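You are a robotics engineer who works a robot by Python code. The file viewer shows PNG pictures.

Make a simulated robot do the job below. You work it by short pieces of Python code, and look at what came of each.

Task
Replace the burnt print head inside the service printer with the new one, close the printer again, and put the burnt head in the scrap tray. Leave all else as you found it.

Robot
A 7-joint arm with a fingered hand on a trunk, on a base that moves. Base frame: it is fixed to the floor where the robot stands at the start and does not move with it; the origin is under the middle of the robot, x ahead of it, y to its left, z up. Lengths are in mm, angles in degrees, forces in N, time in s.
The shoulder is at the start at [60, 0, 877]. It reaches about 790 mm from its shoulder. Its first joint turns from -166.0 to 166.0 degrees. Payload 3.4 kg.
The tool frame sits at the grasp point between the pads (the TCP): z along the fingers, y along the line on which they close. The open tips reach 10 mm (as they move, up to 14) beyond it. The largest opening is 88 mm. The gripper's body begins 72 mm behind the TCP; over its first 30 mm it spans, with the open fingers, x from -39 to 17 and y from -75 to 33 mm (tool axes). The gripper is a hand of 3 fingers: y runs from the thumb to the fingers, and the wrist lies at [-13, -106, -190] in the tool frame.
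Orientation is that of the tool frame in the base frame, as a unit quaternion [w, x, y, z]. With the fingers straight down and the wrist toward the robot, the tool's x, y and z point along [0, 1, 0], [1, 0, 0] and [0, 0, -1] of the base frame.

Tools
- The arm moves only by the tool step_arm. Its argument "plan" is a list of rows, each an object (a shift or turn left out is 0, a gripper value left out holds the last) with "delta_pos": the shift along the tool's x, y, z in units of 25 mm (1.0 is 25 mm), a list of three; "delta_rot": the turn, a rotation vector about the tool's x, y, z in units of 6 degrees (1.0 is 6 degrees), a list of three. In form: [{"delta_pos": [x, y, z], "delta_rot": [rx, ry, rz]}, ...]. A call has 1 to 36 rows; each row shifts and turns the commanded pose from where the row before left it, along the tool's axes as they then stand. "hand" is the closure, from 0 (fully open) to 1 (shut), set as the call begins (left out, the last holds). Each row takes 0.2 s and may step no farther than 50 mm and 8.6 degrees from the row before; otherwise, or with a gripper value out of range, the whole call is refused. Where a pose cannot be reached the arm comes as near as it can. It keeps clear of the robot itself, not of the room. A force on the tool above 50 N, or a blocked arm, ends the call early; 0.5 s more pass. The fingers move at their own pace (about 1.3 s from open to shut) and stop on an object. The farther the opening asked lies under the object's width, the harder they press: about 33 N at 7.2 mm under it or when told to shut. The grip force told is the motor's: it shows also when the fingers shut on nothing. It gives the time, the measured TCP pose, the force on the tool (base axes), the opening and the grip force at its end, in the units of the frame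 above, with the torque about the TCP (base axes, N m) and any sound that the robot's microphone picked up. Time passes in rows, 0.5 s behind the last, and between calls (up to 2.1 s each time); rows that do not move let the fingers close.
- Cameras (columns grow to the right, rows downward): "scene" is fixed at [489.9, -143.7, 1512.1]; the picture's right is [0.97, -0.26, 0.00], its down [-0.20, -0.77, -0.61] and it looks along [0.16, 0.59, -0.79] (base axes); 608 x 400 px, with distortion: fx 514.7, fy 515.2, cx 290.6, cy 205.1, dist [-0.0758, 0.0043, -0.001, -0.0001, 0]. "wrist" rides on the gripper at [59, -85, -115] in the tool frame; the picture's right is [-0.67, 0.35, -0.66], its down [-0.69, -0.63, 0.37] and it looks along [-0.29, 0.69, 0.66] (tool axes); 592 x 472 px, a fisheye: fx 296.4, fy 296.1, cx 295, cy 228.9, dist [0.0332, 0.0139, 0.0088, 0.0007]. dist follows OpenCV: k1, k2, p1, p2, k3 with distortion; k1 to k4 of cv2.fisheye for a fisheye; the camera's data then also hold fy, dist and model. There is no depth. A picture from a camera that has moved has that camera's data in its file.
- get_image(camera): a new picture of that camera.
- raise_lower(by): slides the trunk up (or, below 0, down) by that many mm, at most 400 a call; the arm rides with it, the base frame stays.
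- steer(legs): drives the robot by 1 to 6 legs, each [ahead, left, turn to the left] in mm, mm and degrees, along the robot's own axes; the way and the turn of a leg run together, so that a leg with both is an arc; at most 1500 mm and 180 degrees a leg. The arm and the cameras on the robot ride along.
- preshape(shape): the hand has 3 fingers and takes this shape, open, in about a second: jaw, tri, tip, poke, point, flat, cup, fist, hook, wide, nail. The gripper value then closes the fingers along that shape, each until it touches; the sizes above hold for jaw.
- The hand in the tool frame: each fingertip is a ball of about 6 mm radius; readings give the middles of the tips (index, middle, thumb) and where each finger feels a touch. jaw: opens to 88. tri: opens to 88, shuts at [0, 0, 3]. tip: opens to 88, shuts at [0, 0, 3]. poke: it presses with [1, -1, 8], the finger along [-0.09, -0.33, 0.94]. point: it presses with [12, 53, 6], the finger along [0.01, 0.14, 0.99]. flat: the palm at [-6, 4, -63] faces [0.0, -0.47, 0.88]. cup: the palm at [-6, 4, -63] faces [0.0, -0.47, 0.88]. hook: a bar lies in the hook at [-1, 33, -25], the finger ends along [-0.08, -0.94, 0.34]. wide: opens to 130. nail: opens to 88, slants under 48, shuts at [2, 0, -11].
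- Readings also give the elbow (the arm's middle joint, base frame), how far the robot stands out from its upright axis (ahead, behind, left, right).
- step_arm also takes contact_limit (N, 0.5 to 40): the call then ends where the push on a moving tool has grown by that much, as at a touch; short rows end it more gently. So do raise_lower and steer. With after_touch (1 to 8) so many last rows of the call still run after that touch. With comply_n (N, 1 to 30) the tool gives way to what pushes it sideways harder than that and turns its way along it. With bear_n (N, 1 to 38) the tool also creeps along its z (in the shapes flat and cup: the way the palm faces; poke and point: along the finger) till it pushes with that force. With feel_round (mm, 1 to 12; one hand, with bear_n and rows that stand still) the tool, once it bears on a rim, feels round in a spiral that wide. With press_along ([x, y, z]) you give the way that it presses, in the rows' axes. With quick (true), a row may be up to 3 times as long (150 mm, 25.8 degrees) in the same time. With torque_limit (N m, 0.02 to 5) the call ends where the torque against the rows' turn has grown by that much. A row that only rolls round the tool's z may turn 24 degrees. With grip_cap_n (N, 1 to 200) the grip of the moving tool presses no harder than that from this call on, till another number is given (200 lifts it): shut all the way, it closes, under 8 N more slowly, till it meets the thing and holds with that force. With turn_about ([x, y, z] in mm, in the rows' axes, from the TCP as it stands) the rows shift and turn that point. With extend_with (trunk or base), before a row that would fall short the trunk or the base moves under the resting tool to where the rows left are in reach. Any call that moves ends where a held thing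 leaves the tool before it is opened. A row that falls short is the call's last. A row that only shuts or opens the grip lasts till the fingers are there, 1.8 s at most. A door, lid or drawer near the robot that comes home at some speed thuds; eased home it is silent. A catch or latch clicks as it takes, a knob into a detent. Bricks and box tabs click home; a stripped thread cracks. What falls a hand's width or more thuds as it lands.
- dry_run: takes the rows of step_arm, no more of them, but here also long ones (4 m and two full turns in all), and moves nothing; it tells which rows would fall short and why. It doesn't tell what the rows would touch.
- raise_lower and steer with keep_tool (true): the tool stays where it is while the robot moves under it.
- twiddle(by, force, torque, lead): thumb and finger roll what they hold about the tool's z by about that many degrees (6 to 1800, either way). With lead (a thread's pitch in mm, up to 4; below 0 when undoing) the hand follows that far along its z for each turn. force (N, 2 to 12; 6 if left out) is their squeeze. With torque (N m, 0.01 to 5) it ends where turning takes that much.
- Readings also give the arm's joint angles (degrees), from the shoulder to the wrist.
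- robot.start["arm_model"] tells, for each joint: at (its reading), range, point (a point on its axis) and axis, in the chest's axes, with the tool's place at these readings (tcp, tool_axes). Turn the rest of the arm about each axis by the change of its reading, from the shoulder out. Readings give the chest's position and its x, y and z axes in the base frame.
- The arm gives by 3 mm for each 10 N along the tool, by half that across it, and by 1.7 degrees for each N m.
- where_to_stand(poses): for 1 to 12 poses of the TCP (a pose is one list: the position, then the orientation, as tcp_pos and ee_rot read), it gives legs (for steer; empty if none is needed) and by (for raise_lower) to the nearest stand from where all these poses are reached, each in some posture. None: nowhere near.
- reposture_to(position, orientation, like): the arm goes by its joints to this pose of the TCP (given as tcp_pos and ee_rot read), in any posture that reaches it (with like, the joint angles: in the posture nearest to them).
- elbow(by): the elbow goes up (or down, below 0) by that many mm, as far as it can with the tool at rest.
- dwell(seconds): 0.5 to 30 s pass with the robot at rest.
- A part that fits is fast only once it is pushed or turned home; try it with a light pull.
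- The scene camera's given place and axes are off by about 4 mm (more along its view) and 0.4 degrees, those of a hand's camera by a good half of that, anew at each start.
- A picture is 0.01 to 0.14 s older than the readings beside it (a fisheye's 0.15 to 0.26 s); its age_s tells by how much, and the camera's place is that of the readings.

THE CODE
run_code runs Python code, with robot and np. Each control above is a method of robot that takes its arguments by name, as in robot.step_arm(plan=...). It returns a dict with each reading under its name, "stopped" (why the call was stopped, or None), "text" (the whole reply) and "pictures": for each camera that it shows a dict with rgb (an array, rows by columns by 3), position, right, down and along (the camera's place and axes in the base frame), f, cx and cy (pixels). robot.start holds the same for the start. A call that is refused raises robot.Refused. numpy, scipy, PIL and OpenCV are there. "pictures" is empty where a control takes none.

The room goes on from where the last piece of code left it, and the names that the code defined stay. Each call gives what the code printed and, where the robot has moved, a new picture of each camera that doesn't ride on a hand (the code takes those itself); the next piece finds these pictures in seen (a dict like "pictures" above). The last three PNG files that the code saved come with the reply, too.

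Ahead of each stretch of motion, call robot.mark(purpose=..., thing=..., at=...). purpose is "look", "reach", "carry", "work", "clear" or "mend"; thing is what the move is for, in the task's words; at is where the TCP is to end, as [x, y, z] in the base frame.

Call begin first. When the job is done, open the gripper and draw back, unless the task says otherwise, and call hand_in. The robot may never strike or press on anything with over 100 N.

Request:
begin()

```text
The code runs in /workdir/runs/start0.
t: 0.0
tcp_pos: [421.2, 366.9, 1057.8]
ee_rot: [0.0, 0.706, 0.708, 0.0]
wrist_force: [0.0, 0.1, -0.4]
wrist_torque: [0.01, -0.01, 0.02]
gripper_width: 87.5
finger_force: 0.0
shape: jaw
fingertips: [[4.7, 48.7, 2.0], [-8.5, 49.4, 2.9], [0.5, -49.6, 0.6]]
joint angles: [109.0, -45.8, 100.9, 24.2, 36.3, 95.5, 32.7]
elbow: [154.2, 168.1, 1053.9]
trunk travel left (down, up): [-350.0, 240.0]
robot x, y, heading: [-0.9, 1.3, -0.2]
stands out: [486.0, 245.0, 444.0, 239.0]
chest position: [0.0, 1.3, 877.3]
chest axes: [[1.0, 0.0, 0.0004], [0.0, 1.0, -0.0013], [-0.0004, 0.0013, 1.0]]
at 0 s; pictures: scene
```

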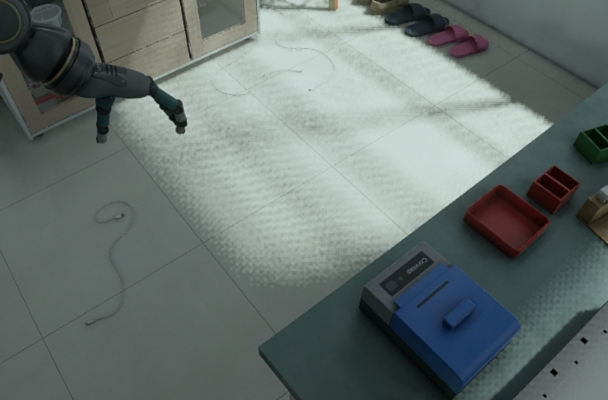

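```python
from PIL import Image
import cv2
print({k:v for k,v in robot.start.items() if k not in('pictures','text')})
print([m for m in dir(robot) if not m.startswith('_')])
s=robot.get_image(camera='scene'); w=robot.get_image(camera='wrist')
print(s.keys()); print({k:v for k,v in s['pictures']['scene'].items() if k!='rgb'})
print({k:v for k,v in w['pictures']['wrist'].items() if k!='rgb'})
def save(rgb,name,sc=2,box=None):
    im=Image.fromarray(rgb)
    if box: im=im.crop(box)
    im=im.resize((int(im.width*sc),int(im.height*sc)),Image.LANCZOS); im.save(name)
S=s['pictures']['scene']
save(S['rgb'],'s.png',2.5)
save(S['rgb'],'s2.png',4,(330,100,608,400))
save(w['pictures']['wrist']['rgb'],'w.png',2)
```

```text
{'stopped': None, 't': 0.0, 'tcp_pos': [421.2, 366.9, 1057.8], 'ee_rot': [0.0, 0.706, 0.708, 0.0], 'wrist_force': [0.0, 0.1, -0.4], 'wrist_torque': [0.01, -0.01, 0.02], 'gripper_width': 87.5, 'finger_force': 0.0, 'shape': 'jaw', 'fingertips': [[4.7, 48.7, 2.0], [-8.5, 49.4, 2.9], [0.5, -49.6, 0.6]], 'joint angles': [109.0, -45.8, 100.9, 24.2, 36.3, 95.5, 32.7], 'elbow': [154.2, 168.1, 1053.9], 'trunk travel left (down, up)': [-350.0, 240.0], 'robot x, y, heading': [-0.9, 1.3, -0.2], 'stands out': [486.0, 245.0, 444.0, 239.0], 'chest position': [0.0, 1.3, 877.3], 'chest axes': [[1.0, 0.0, 0.0004], [0.0, 1.0, -0.0013], [-0.0004, 0.0013, 1.0]], 'arm_model': {'at': [109.0, -45.77, 100.85, 24.18, 36.33, 95.49, 32.68], 'range': [[-164.0, 164.0], [-84.0, 118.0], [-147.0, 147.0], [2.0, 147.0], [-164.0, 164.0], [-115.0, 115.0], [-172.0, 172.0]], 'point': [[60.3, -0.9, -153.2], [60.4, -1.1, 0.3], [78.6, 51.7, 54.9], [154.4, 168.4, 177.5], [188.1, 237.4, 249.4], [317.1, 350.8, 372.2], [359.2, 351.0, 316.3]], 'axis': [[-0.0004, 0.0013, -1.0], [0.9455, -0.3255, -0.0008], [0.2335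, 0.6766, 0.6983], [0.0447, 0.71, -0.7028], [0.6109, 0.5372, 0.5815], [-0.4322, 0.8417, -0.3235], [0.6018, 0.002, -0.7987]], 'slides': [False, False, False, False, False, False, False], 'tcp': [423.0, 364.0, 182.4], 'tool_axes': [[-0.0011, 1.0, 0.0017], [1.0, 0.0011, -0.0001], [-0.0001, 0.0017, -1.0]]}}
['Refused', 'start']
dict_keys(['stopped', 'text', 'taken', 'pictures'])
{'position': array([ 489.9, -143.7, 1512.1]), 'right': array([ 0.9667, -0.256 ,  0.    ]), 'down': array([-0.2027, -0.7654, -0.6108]), 'along': array([ 0.1564,  0.5905, -0.7918]), 'f': 514.7, 'cx': 290.6, 'cy': 205.1, 'fy': 515.2, 'dist': array([-0.0758,  0.0043, -0.001 , -0.0001,  0.    ]), 'model': 'radial', 'age_s': 0.124}
{'position': array([ 336.8,  426.2, 1171.4]), 'right': array([ 0.3492, -0.6696,  0.6554]), 'down': array([-0.6282, -0.6863, -0.3665]), 'along': array([ 0.6953, -0.2837, -0.6604]), 'f': 296.4, 'cx': 295.0, 'cy': 228.9, 'fy': 296.1, 'dist': array([0.0332, 0.0139, 0.0088, 0.0007]), 'model': 'fisheye', 'age_s': 0.173}
at 0 s; pictures: s.png, s2.png, w.png
```

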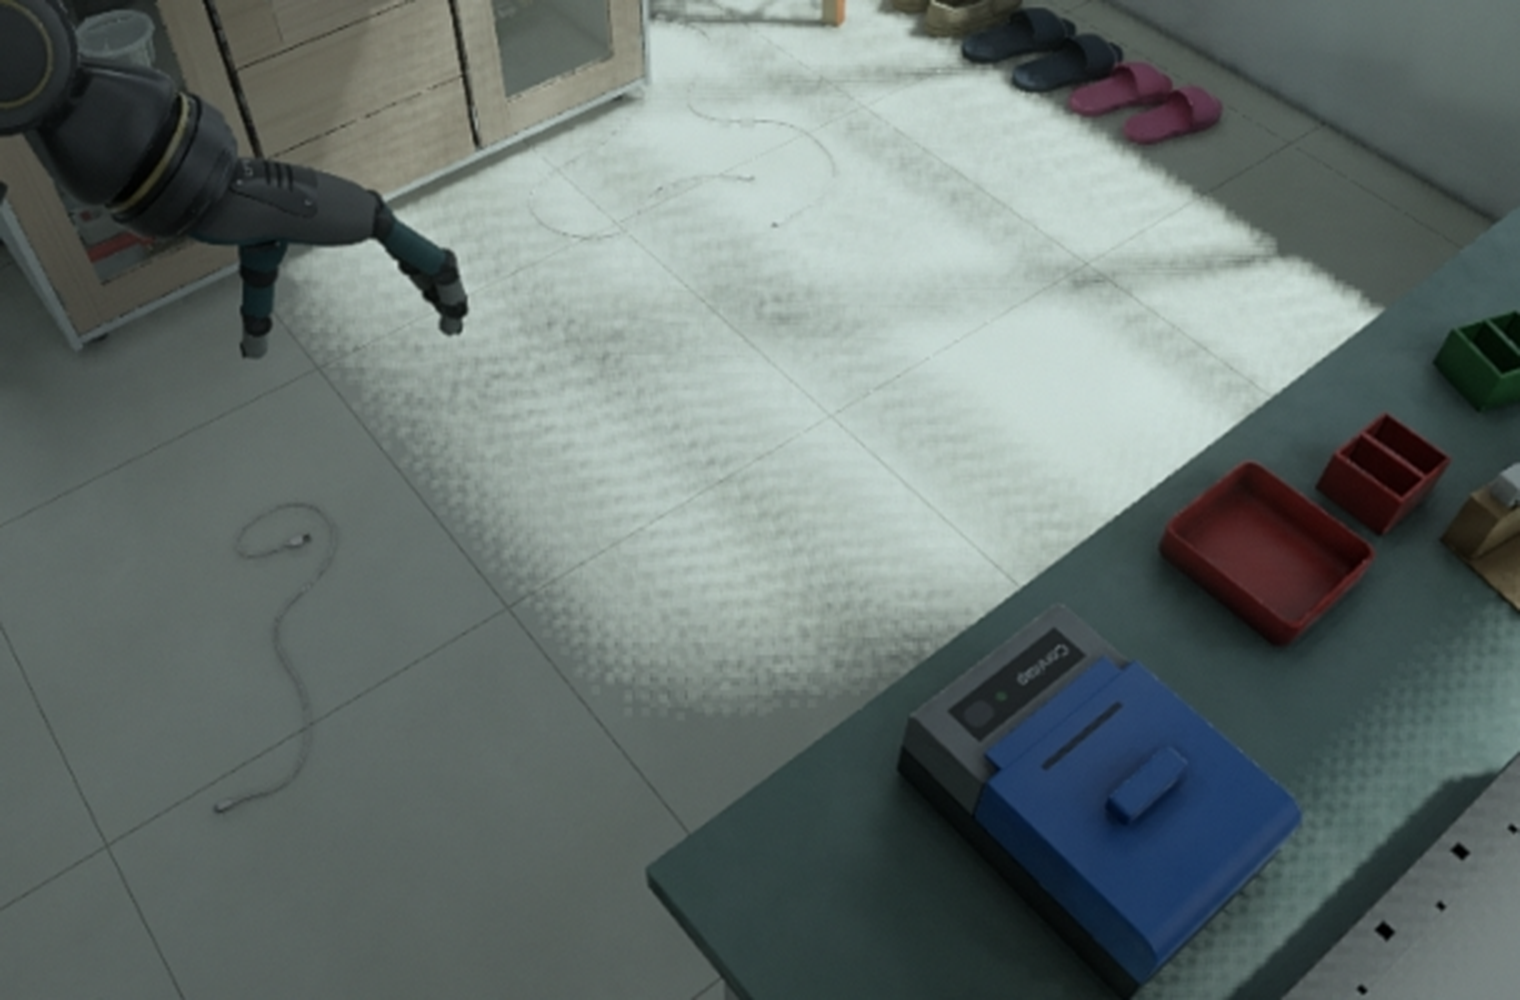

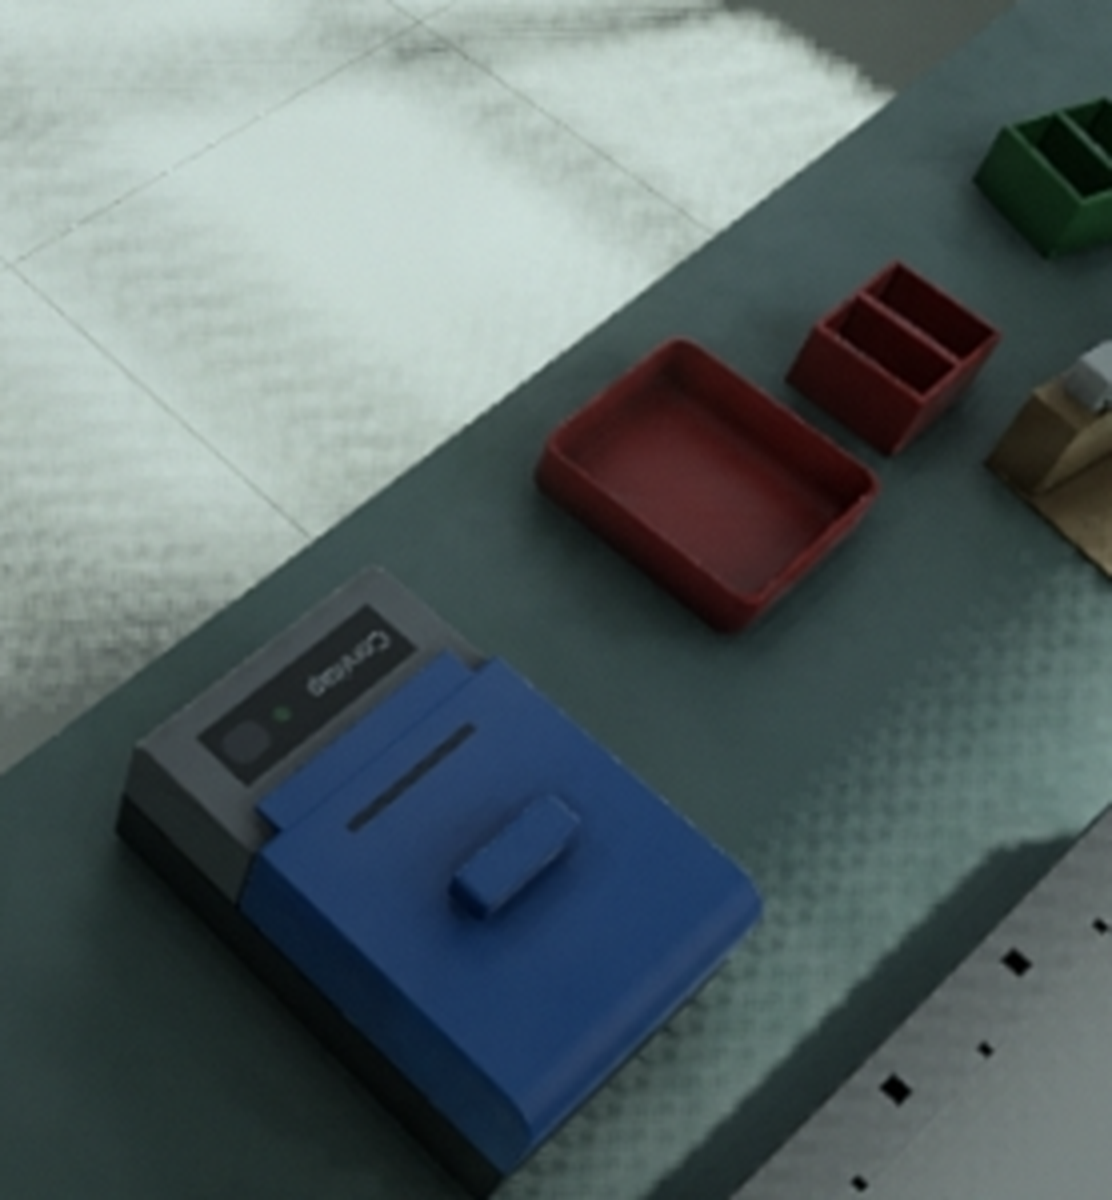

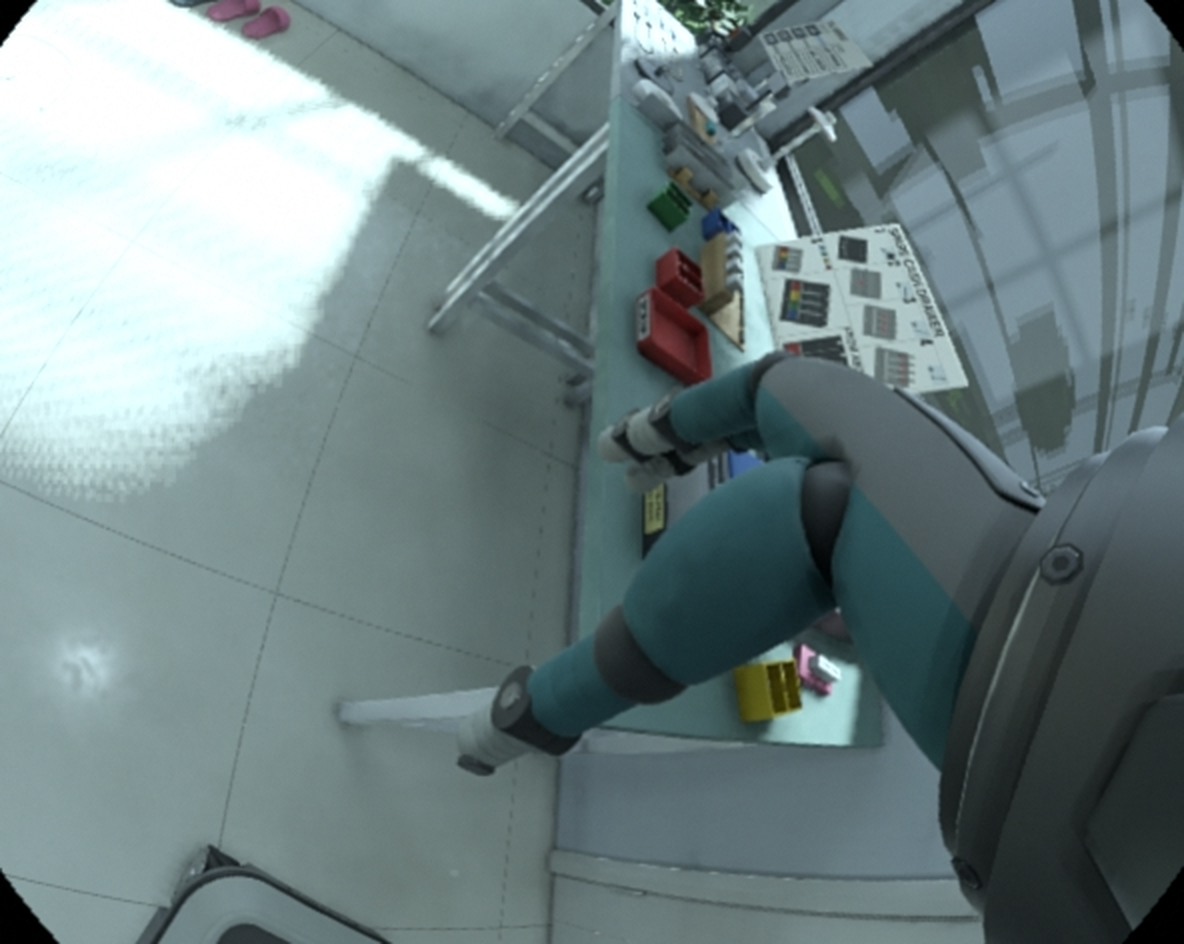

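```python
from scipy.spatial.transform import Rotation as Rot
np.set_printoptions(precision=1,suppress=True)
def Kof(c): return np.array([[c['f'],0,c['cx']],[0,c['fy'],c['cy']],[0,0,1.]])
def Rof(c): return np.array([c['right'],c['down'],c['along']],float)
def ray(c,u,v):
    p=np.array([[[u,v]]],float)
    if c['model']=='fisheye':
        x=(u-c['cx'])/c['f']; y=(v-c['cy'])/c['fy']; td=np.hypot(x,y); k=c['dist']; t=td
        for _ in range(30):
            t=td/(1+k[0]*t**2+k[1]*t**4+k[2]*t**6+k[3]*t**8)
        d=np.array([x/max(td,1e-9)*np.sin(t),y/max(td,1e-9)*np.sin(t),np.cos(t)])
    else:
        q=cv2.undistortPoints(p,Kof(c),np.array(c['dist']))[0,0]; d=np.array([q[0],q[1],1.])
    d=Rof(c).T@d; return d/np.linalg.norm(d)
def onz(c,u,v,z):
    d=ray(c,u,v); o=np.array(c['position']); return o+d*(z-o[2])/d[2]
def proj(c,P):
    P=np.atleast_2d(np.array(P,float)); q=(P-np.array(c['position']))@Rof(c).T
    if c['model']=='fisheye':
        r=np.hypot(q[:,0],q[:,1]); t=np.arctan2(r,q[:,2]); k=c['dist']
        td=t*(1+k[0]*t**2+k[1]*t**4+k[2]*t**6+k[3]*t**8)
        return np.c_[c['cx']+c['f']*td*q[:,0]/np.maximum(r,1e-9),c['cy']+c['fy']*td*q[:,1]/np.maximum(r,1e-9)]
    return cv2.projectPoints(q,np.zeros(3),np.zeros(3),Kof(c),np.array(c['dist']))[0][:,0]
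def tri(*obs):
    A=np.zeros((3,3));b=np.zeros(3);L=[]
    for c,u,v in obs:
        d=ray(c,u,v);o=np.array(c['position']);M=np.eye(3)-np.outer(d,d);A+=M;b+=M@o;L.append((M,o))
    p=np.linalg.solve(A,b); return p,[round(float(np.linalg.norm(M@(p-o))),1) for M,o in L]
def virt(c,target,up=(0,0,1),fov=40,size=(1000,800)):
    o=np.array(c['position']);a=np.array(target,float)-o;a/=np.linalg.norm(a)
    r=np.cross(a,up);r/=np.linalg.norm(r);d=np.cross(a,r)
    f=size[0]/2/np.tan(np.radians(fov/2))
    uu,vv=np.meshgrid(np.arange(size[0]),np.arange(size[1]))
    D=((uu-size[0]/2)/f)[...,None]*r+((vv-size[1]/2)/f)[...,None]*d+a
    px=proj(c,o+D.reshape(-1,3)*100).reshape(size[1],size[0],2).astype(np.float32)
    im=cv2.remap(c['rgb'],px[...,0],px[...,1],cv2.INTER_CUBIC)
    return dict(rgb=im,position=o,right=r,down=d,along=a,f=f,fy=f,cx=size[0]/2,cy=size[1]/2,dist=np.zeros(5),model='radial')
def avg(cam,n=6):
    ims=[robot.get_image(camera=cam)['pictures'][cam] for _ in range(n)]
    c=dict(ims[-1]); c['rgb']=np.mean([i['rgb'] for i in ims],0).round().astype(np.uint8); return c
S0=avg('scene');W0=avg('wrist')
print(np.abs(S0['rgb'].astype(int)-S['rgb']).mean())
save(W0['rgb'],'w.png',6,(290,60,470,260))
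save(W0['rgb'],'w2.png',6,(280,220,460,390))
V=virt(W0,W0['position']+500*ray(W0,350,200),fov=90,size=(1400,1000)); save(V['rgb'],'v.png',1)
```

```text
0.6209402412280701
at 0 s; pictures: w.png, w2.png, v.png
```

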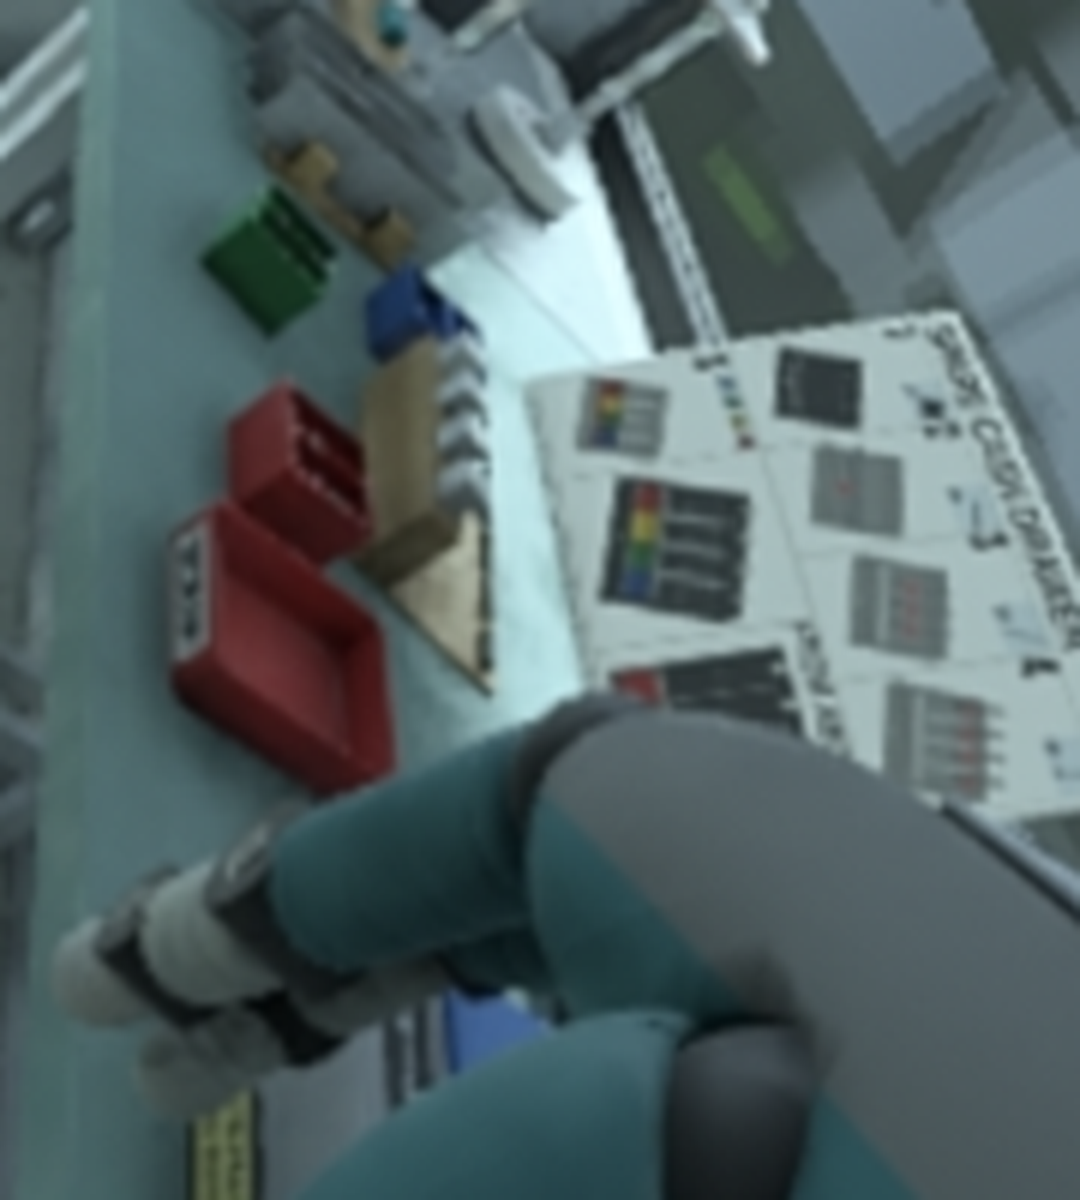

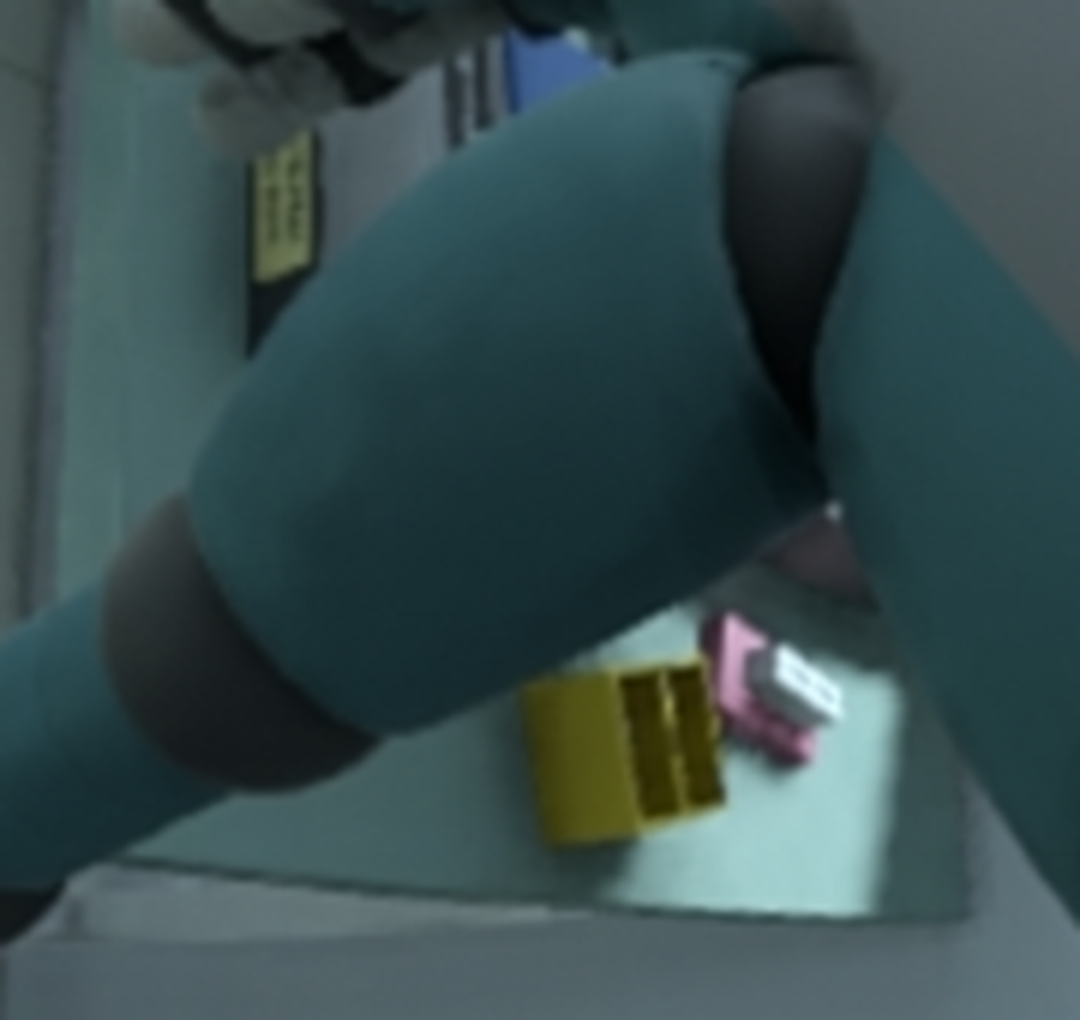

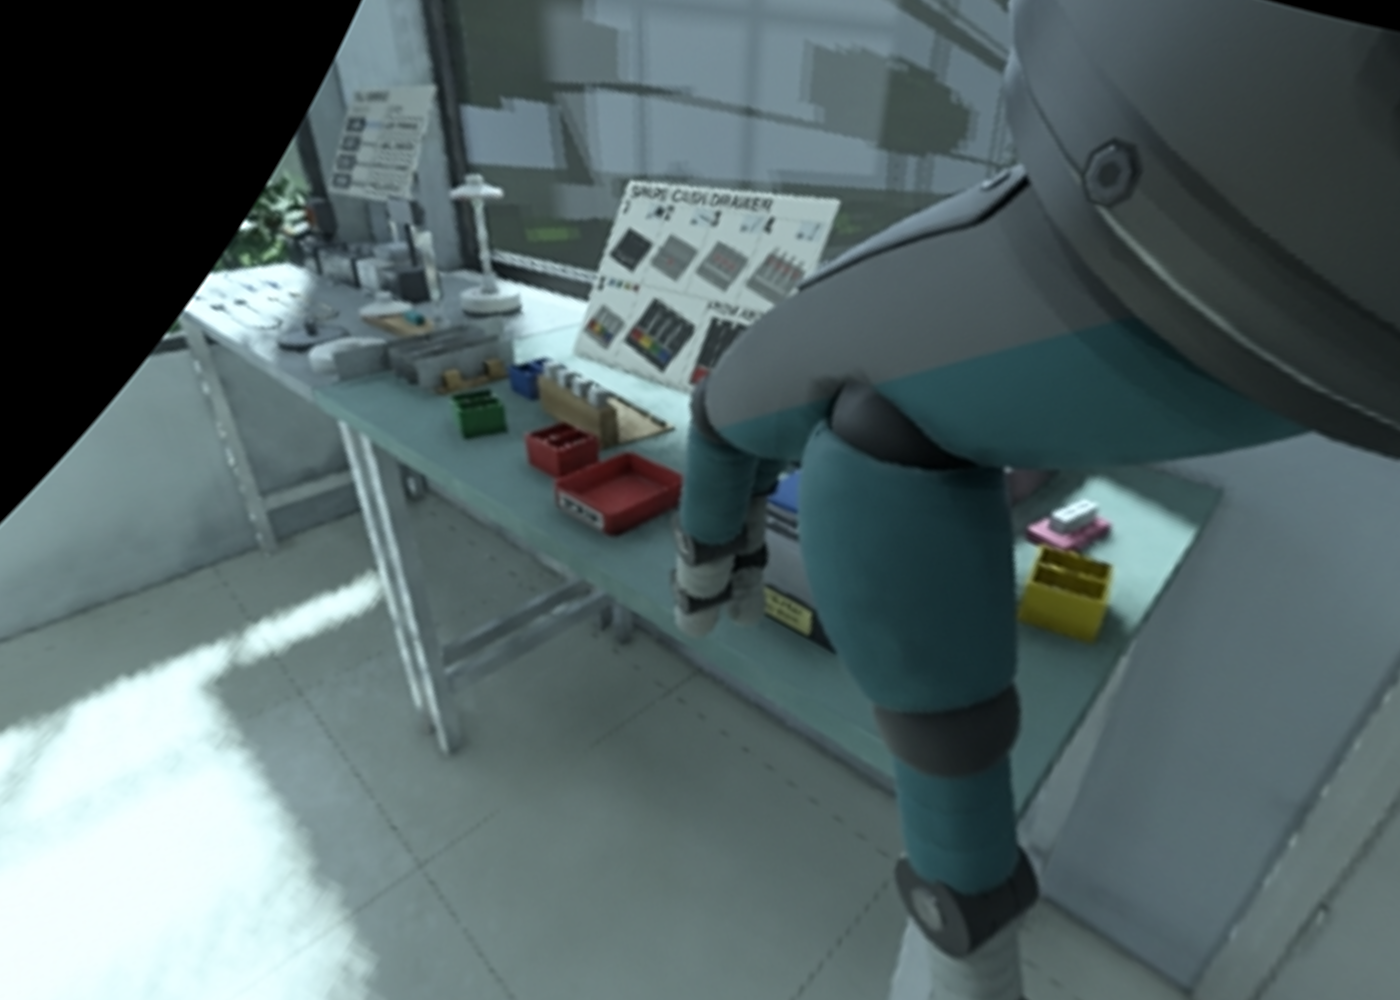

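```python
def sp(x,y): return (S0,330+(x+.5)/4-.5,100+(y+.5)/4-.5)
def wp(x,y): return (W0,290+(x+.5)/6-.5,60+(y+.5)/6-.5)
def wp2(x,y): return (W0,280+(x+.5)/6-.5,220+(y+.5)/6-.5)
print('A',tri(sp(680,340),wp(220,505)))
print('B',tri(sp(548,445),wp(212,655)))
print('D',tri(sp(878,485),wp(385,622)))
print('redbin top',tri(sp(897,262),wp(288,382)))
print('redbin bottom',tri(sp(890,455),wp(330,565)))
print('green bottom',tri(sp(975,180),wp(272,337)))
print('green bottom',tri(sp(1050,257),wp(272,337)))
print('green bottom',tri(sp(975,180),wp(203,262)))
print('wood',tri(sp(985,463),wp(352,562)))
print('corner',tri((S0,259,349),wp2(95,858)))
```

```text
A (array([991.5, 316.6, 828.3]), [0.6, 0.6])
B (array([912.5, 283.8, 823.2]), [2.1, 2.1])
D (array([1033.7,  223.2,  830.4]), [1.3, 1.3])
redbin top (array([1104.3,  325.6,  838.6]), [0.8, 0.8])
redbin bottom (array([1066.9,  249.4,  809.3]), [3.4, 3.4])
green bottom (array([1157.2,  348.5,  837. ]), [12.3, 12.3])
green bottom (array([1214.8,  335.4,  800.8]), [0.6, 0.6])
green bottom (array([1207.2,  388.8,  802.3]), [0.8, 0.8])
wood (array([1110.4,  236.1,  800.9]), [0.5, 0.5])
corner (array([517.6, 147.6, 792.1]), [2.1, 2.1])
at 0 s; pictures: none, as the robot has not moved
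```

```python
def ortho(c,z,x0,x1,y0,y1,sc=1.5,grid=100):
    xs=np.arange(x0,x1,1/sc); ys=np.arange(y1,y0,-1/sc)
    X,Y=np.meshgrid(xs,ys); P=np.c_[X.ravel(),Y.ravel(),np.full(X.size,z)]
    px=proj(c,P).reshape(X.shape+(2,)).astype(np.float32)
    im=cv2.remap(c['rgb'],px[...,0],px[...,1],cv2.INTER_CUBIC).copy()
    for x in range(int(np.ceil(x0/grid))*grid,int(x1),grid):
        u=int((x-x0)*sc); cv2.line(im,(u,0),(u,10),(255,255,0),1); cv2.putText(im,str(x),(u+2,22),0,.45,(255,255,0))
        for y in range(int(np.ceil(y0/grid))*grid,int(y1),grid):
            v=int((y1-y)*sc); cv2.drawMarker(im,(u,v),(255,255,0),0,7); cv2.putText(im,str(y),(2,v),0,.45,(255,255,0))
    return im
save(ortho(S0,799,400,1300,-500,500,1.2),'o1.png',1)
save(ortho(W0,799,400,1300,-500,500,1.2),'o2.png',1)
for p in [(259,349),(300,400),(608,83),(400,240)]: print(onz(S0,*p,799))
for n,p in dict(fl=(372,566),fr=(137,745),lid_fr=(262,850),lid_fl=(497,657),lid_br=(530,1125),lid_bl=(757,888),h1=(452,878),h2=(487,912),h3=(580,822),h4=(553,795),base_fr=(117,832)).items():
    print(n,[onz(*sp(*p),z) for z in (800,860,880,900)])
print(onz(*wp2(790,680),830), onz(*wp2(550,848),799),onz(*wp2(250,350),799))
```

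```text
[519.2 145.7 799. ]
[557.1  59.7 799. ]
[1404.1  538.6  799. ]
[788.4 270.3 799. ]
fl [array([823.9, 257.7, 800. ]), array([795.7, 223.9, 860. ]), array([786.3, 212.6, 880. ]), array([777. , 201.4, 900. ])]
fr [array([700.5, 203.9, 800. ]), array([682.8, 174.6, 860. ]), array([676.9, 164.8, 880. ]), array([670.9, 155.1, 900. ])]
lid_fr [array([731.2, 149. , 800. ]), array([710.9, 124.3, 860. ]), array([704.1, 116.1, 880. ]), array([697.4, 107.9, 900. ])]
lid_fl [array([855.4, 203.5, 800. ]), array([824.6, 174.2, 860. ]), array([814.3, 164.5, 880. ]), array([804. , 154.7, 900. ])]
lid_br [array([783.5,  24.6, 800. ]), array([758.8,  10.4, 860. ]), array([750.6,   5.7, 880. ]), array([742.3,   1. , 900. ])]
lid_bl [array([907.4,  83.6, 800. ]), array([872.3,  64.5, 860. ]), array([860.5,  58.1, 880. ]), array([848.8,  51.7, 900. ])]
h1 [array([796.4, 119.1, 800. ]), array([770.6,  96.9, 860. ]), array([762. ,  89.6, 880. ]), array([753.4,  82.2, 900. ])]
h2 [array([803.4, 102.8, 800. ]), array([776.9,  82.1, 860. ]), array([768.1,  75.1, 880. ]), array([759.3,  68.2, 900. ])]
h3 [array([854.3, 127.2, 800. ]), array([823.6, 104.4, 860. ]), array([813.4,  96.8, 880. ]), array([803.1,  89.2, 900. ])]
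h4 [array([849.4, 140.6, 800. ]), array([819.1, 116.6, 860. ]), array([809. , 108.7, 880. ]), array([798.9, 100.7, 900. ])]
base_fr [array([680.6, 170.5, 800. ]), array([664.5, 144. , 860. ]), array([659.1, 135.2, 880. ]), array([653.8, 126.4, 900. ])]
[ 733.  -120.2  830. ] [614.7 -30.6 799. ] [685.8 168.7 799. ]
at 0 s; pictures: o1.png, o2.png
```

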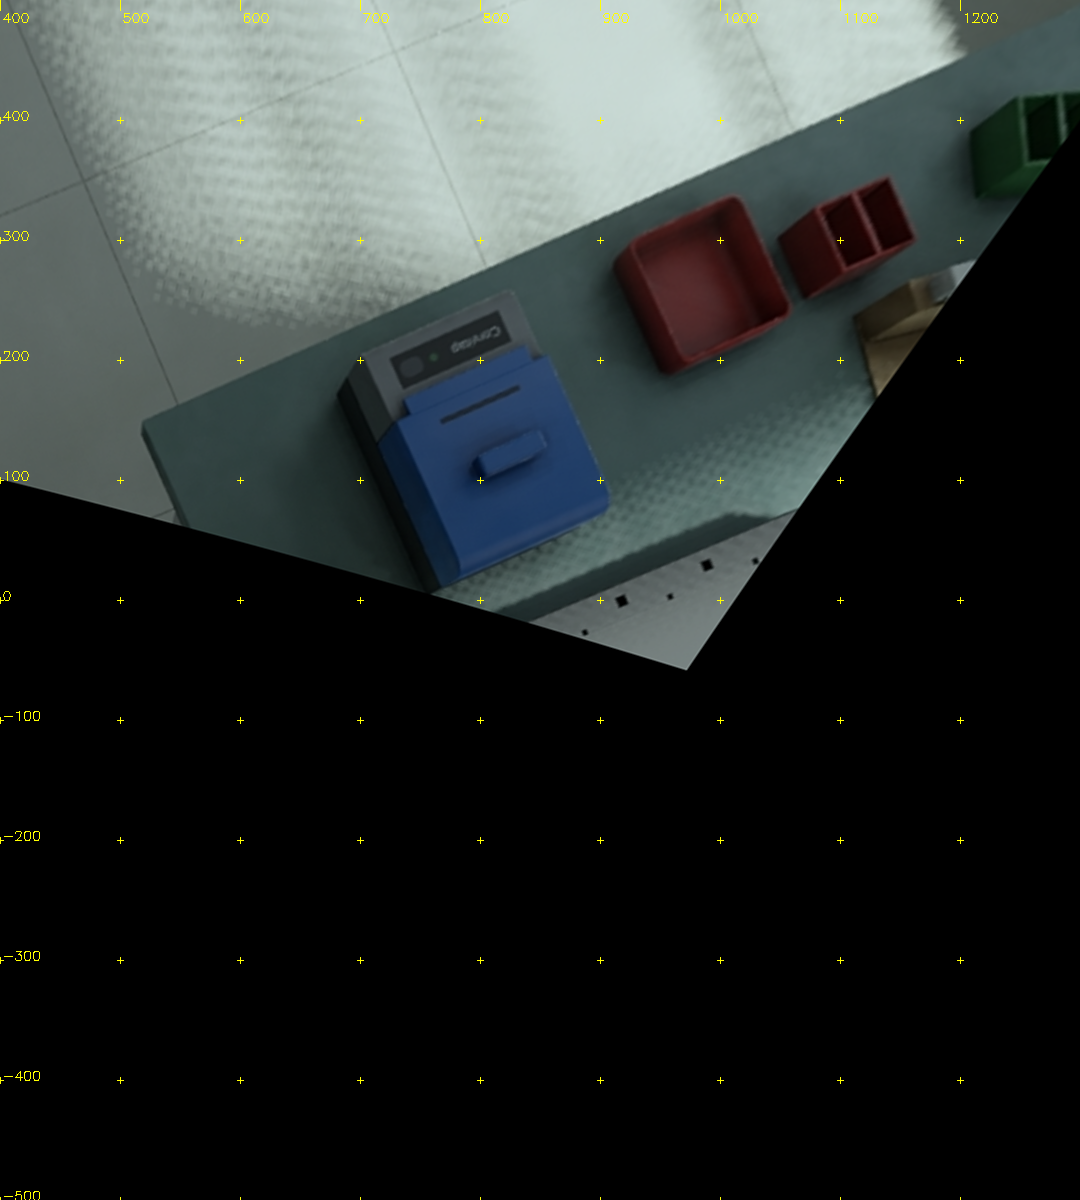

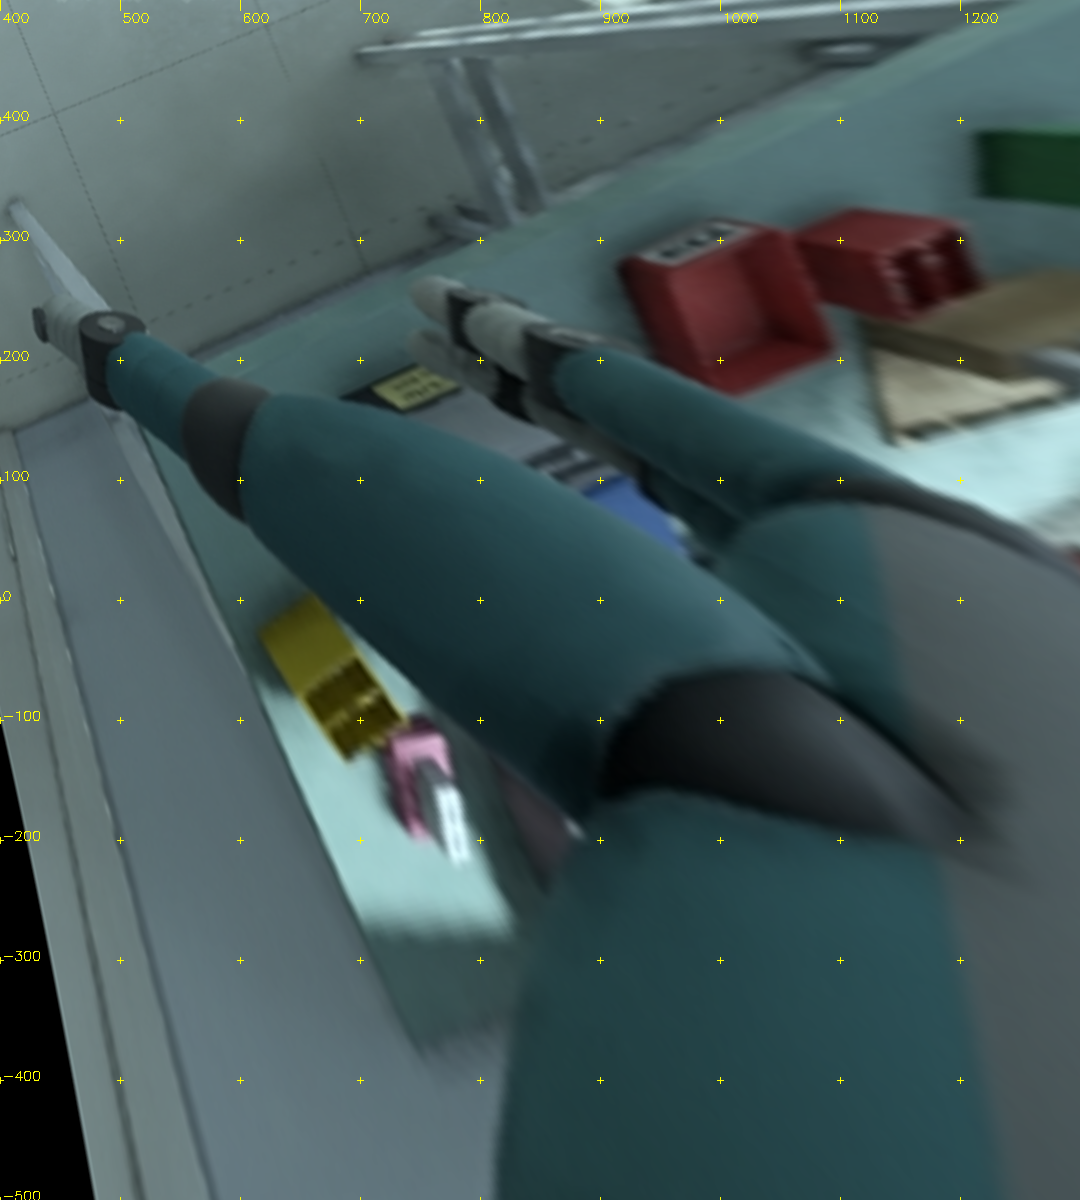

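```python
save(ortho(S0,0,-400,2200,-200,2400,.4,200),'o1.png',1)
save(ortho(W0,0,-600,2000,-800,1800,.4,200),'o2.png',1)
print(onz(W0,170,357,0),onz(W0,216,165,0),onz(W0,105,424,150))
print(robot.start['text'])
```

```text
[566.3 120.2   0. ] [1477.1  510.7    0. ] [235.9 217.7 150. ]
t: 0.0
tcp_pos: [421.2, 366.9, 1057.8]
ee_rot: [0.0, 0.706, 0.708, 0.0]
wrist_force: [0.0, 0.1, -0.4]
wrist_torque: [0.01, -0.01, 0.02]
gripper_width: 87.5
finger_force: 0.0
shape: jaw
fingertips: [[4.7, 48.7, 2.0], [-8.5, 49.4, 2.9], [0.5, -49.6, 0.6]]
joint angles: [109.0, -45.8, 100.9, 24.2, 36.3, 95.5, 32.7]
elbow: [154.2, 168.1, 1053.9]
trunk travel left (down, up): [-350.0, 240.0]
robot x, y, heading: [-0.9, 1.3, -0.2]
stands out: [486.0, 245.0, 444.0, 239.0]
chest position: [0.0, 1.3, 877.3]
chest axes: [[1.0, 0.0, 0.0004], [0.0, 1.0, -0.0013], [-0.0004, 0.0013, 1.0]]
at 0 s; pictures: o1.png, o2.png
```

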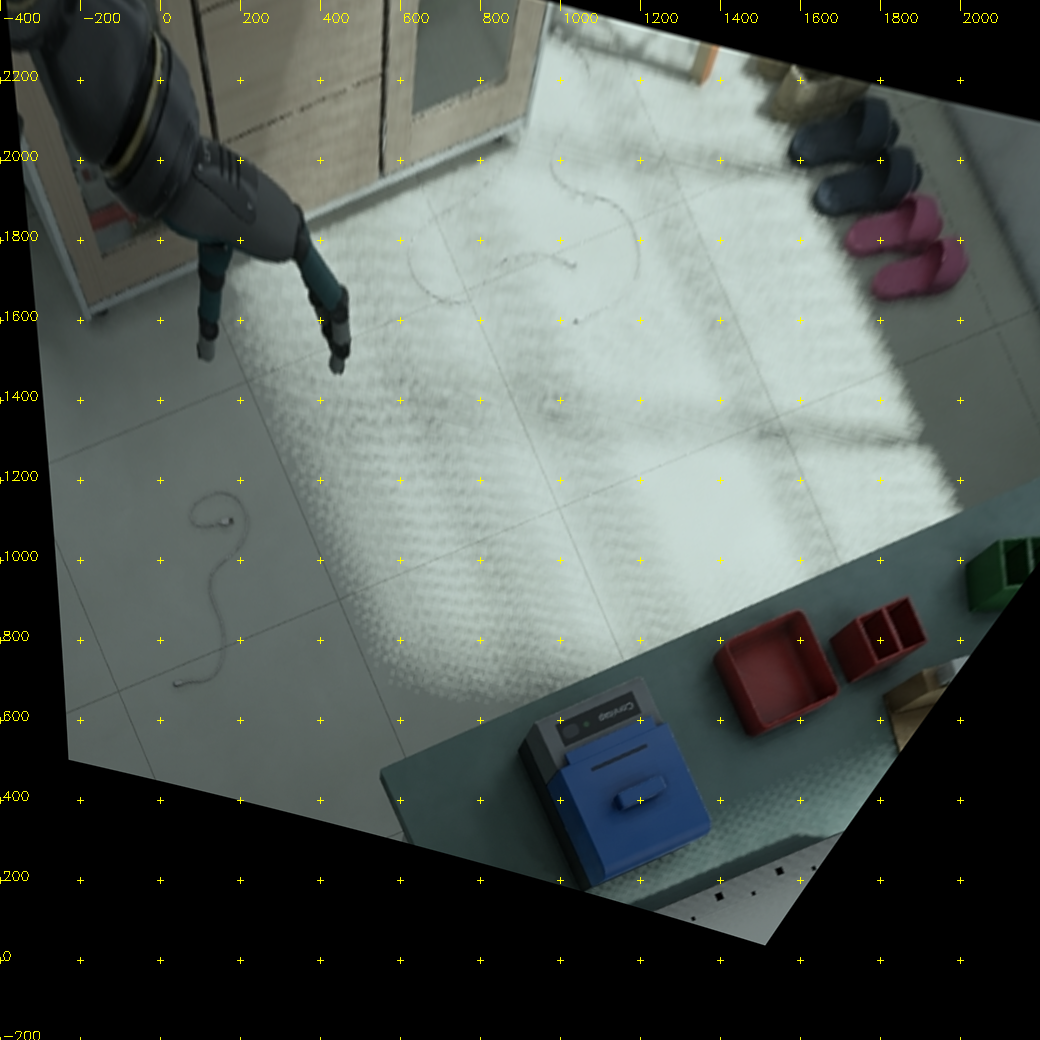

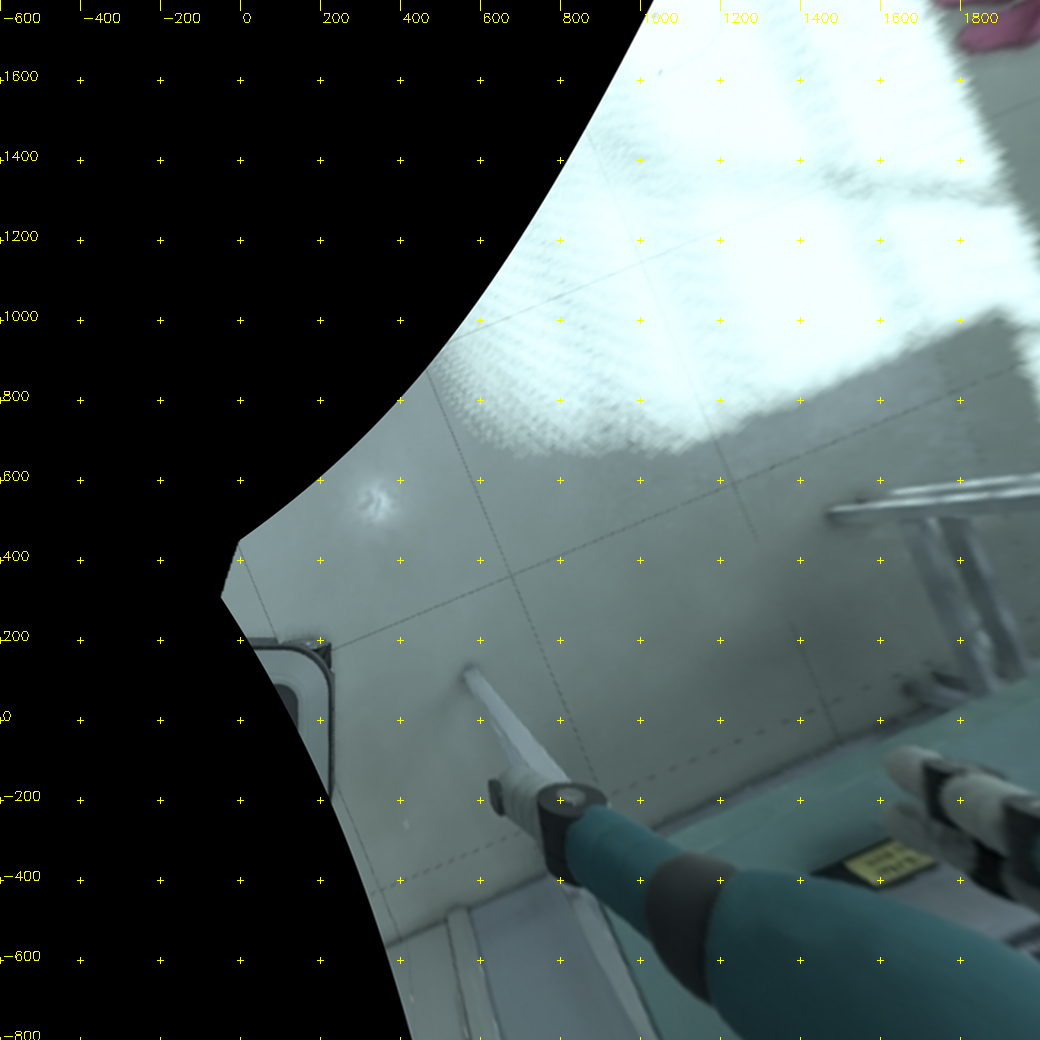

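```python
C0=np.array([519.,146.]); th=np.radians(23.9); U=np.array([np.cos(th),np.sin(th)]); N=np.array([np.sin(th),-np.cos(th)])
def b2w(u,n,z=None):
    p=C0+u*U+n*N; return p if z is None else np.r_[p,z]
def w2b(p): 
    d=np.array(p[:2])-C0; return np.r_[d@U,d@N,p[2:]]
def R2(a): return np.array([[np.cos(a),-np.sin(a)],[np.sin(a),np.cos(a)]])
def leg(p0,h0,p1,h1):
    t=np.radians(h1-h0); k=np.sinc(t/2/np.pi); v=R2(-np.radians(h0)-t/2)@(np.array(p1)-p0)/k; return [float(v[0]),float(v[1]),float(h1-h0)]
def path(p0,h0,legs):
    p=np.array(p0,float);h=np.radians(h0);out=[]
    for a,l,t in legs:
        for i in range(40):
            h+=np.radians(t)/80;p=p+R2(h)@np.array([a,l])/40;h+=np.radians(t)/80;out.append((p.copy(),h))
    return out
def clr(out,pts):
    m=1e9
    for p,h in out:
        for q in pts:
            d=np.abs(R2(-h)@(np.array(q)-p))-[245,239]; m=min(m,np.linalg.norm(np.maximum(d,0))+min(d.max(),0))
    return round(m)
cable=[(40,690),(110,695),(150,730),(160,800),(130,930),(210,1060)]
goal=b2w(225,-330)
for legs in ([leg([-.9,1.3],-.2,goal,-66.1)],[leg([-.9,1.3],-.2,[300,395],-42),leg([300,395],-42,goal,-66.1)],[leg([-.9,1.3],-.2,[290,395],-50),leg([290,395],-50,goal,-66.1)]):
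    o=path([-.9,1.3],-.2,legs);print(legs,o[-1],clr(o,cable),clr(o,[C0]),clr(o,[(566,120)]))
```

```text
[[213.17385961966988, 818.098590178332, -65.89999999999999]] (array([591. , 538.9]), np.float64(-1.1536626355682527)) 21 83 128
[[142.12595043767908, 486.3407287992459, -41.8], [54.78965410047746, 322.41064919989196, -24.099999999999994]] (array([591. , 538.9]), np.float64(-1.1536626355682515)) 40 75 123
[[99.52604431255665, 495.36849065911565, -49.8], [37.34388992630337, 332.631731700942, -16.099999999999994]] (array([591. , 538.9]), np.float64(-1.1536626355682467)) 43 80 126
at 0 s; pictures: none, as the robot has not moved
```

```python
def show(r):
    print({k:r.get(k) for k in ('t','stopped','tcp_pos','ee_rot','wrist_force','wrist_torque','gripper_width','finger_force','joint angles','elbow','robot x, y, heading','trunk travel left (down, up)')})
    t=r['text']; 
    extra=[l for l in t.split('\n') if l.split(':')[0] not in ('t','tcp_pos','ee_rot','wrist_force','wrist_torque','gripper_width','finger_force','joint angles','elbow','robot x, y, heading','trunk travel left (down, up)','chest position','chest axes','stands out','shape')]
    print(' | '.join(extra))
    global last; last=r
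tcp_end=np.r_[goal+R2(np.radians(-66.1))@[421,367],1058]
robot.mark(purpose='reach',thing='service printer',at=[float(x) for x in tcp_end])
r=robot.steer(legs=[[213,818,-65.9]]); show(r)
W1=avg('wrist',3); save(W1['rgb'],'w.png',2)
V=virt(W1,b2w(300,200,850),fov=90,size=(1400,1000)); save(V['rgb'],'v.png',1)
```

```text
{'t': 4.7, 'stopped': None, 'tcp_pos': [1092.0, 299.8, 1058.5], 'ee_rot': [0.001, 0.977, 0.211, -0.001], 'wrist_force': [0.3, 0.3, 0.4], 'wrist_torque': [0.02, -0.03, -0.01], 'gripper_width': 87.6, 'finger_force': 0.1, 'joint angles': [109.4, -45.8, 101.0, 23.6, 36.4, 95.7, 32.8], 'elbow': [803.1, 462.2, 1052.8], 'robot x, y, heading': [586.8, 535.7, -65.9], 'trunk travel left (down, up)': [-350.0, 240.0]}
fingertips: [[4.7, 48.7, 2.0], [-8.5, 49.4, 2.9], [0.5, -49.6, 0.6]] | cut short: leg 1
at 5 s; pictures: scene, w.png, v.png
```

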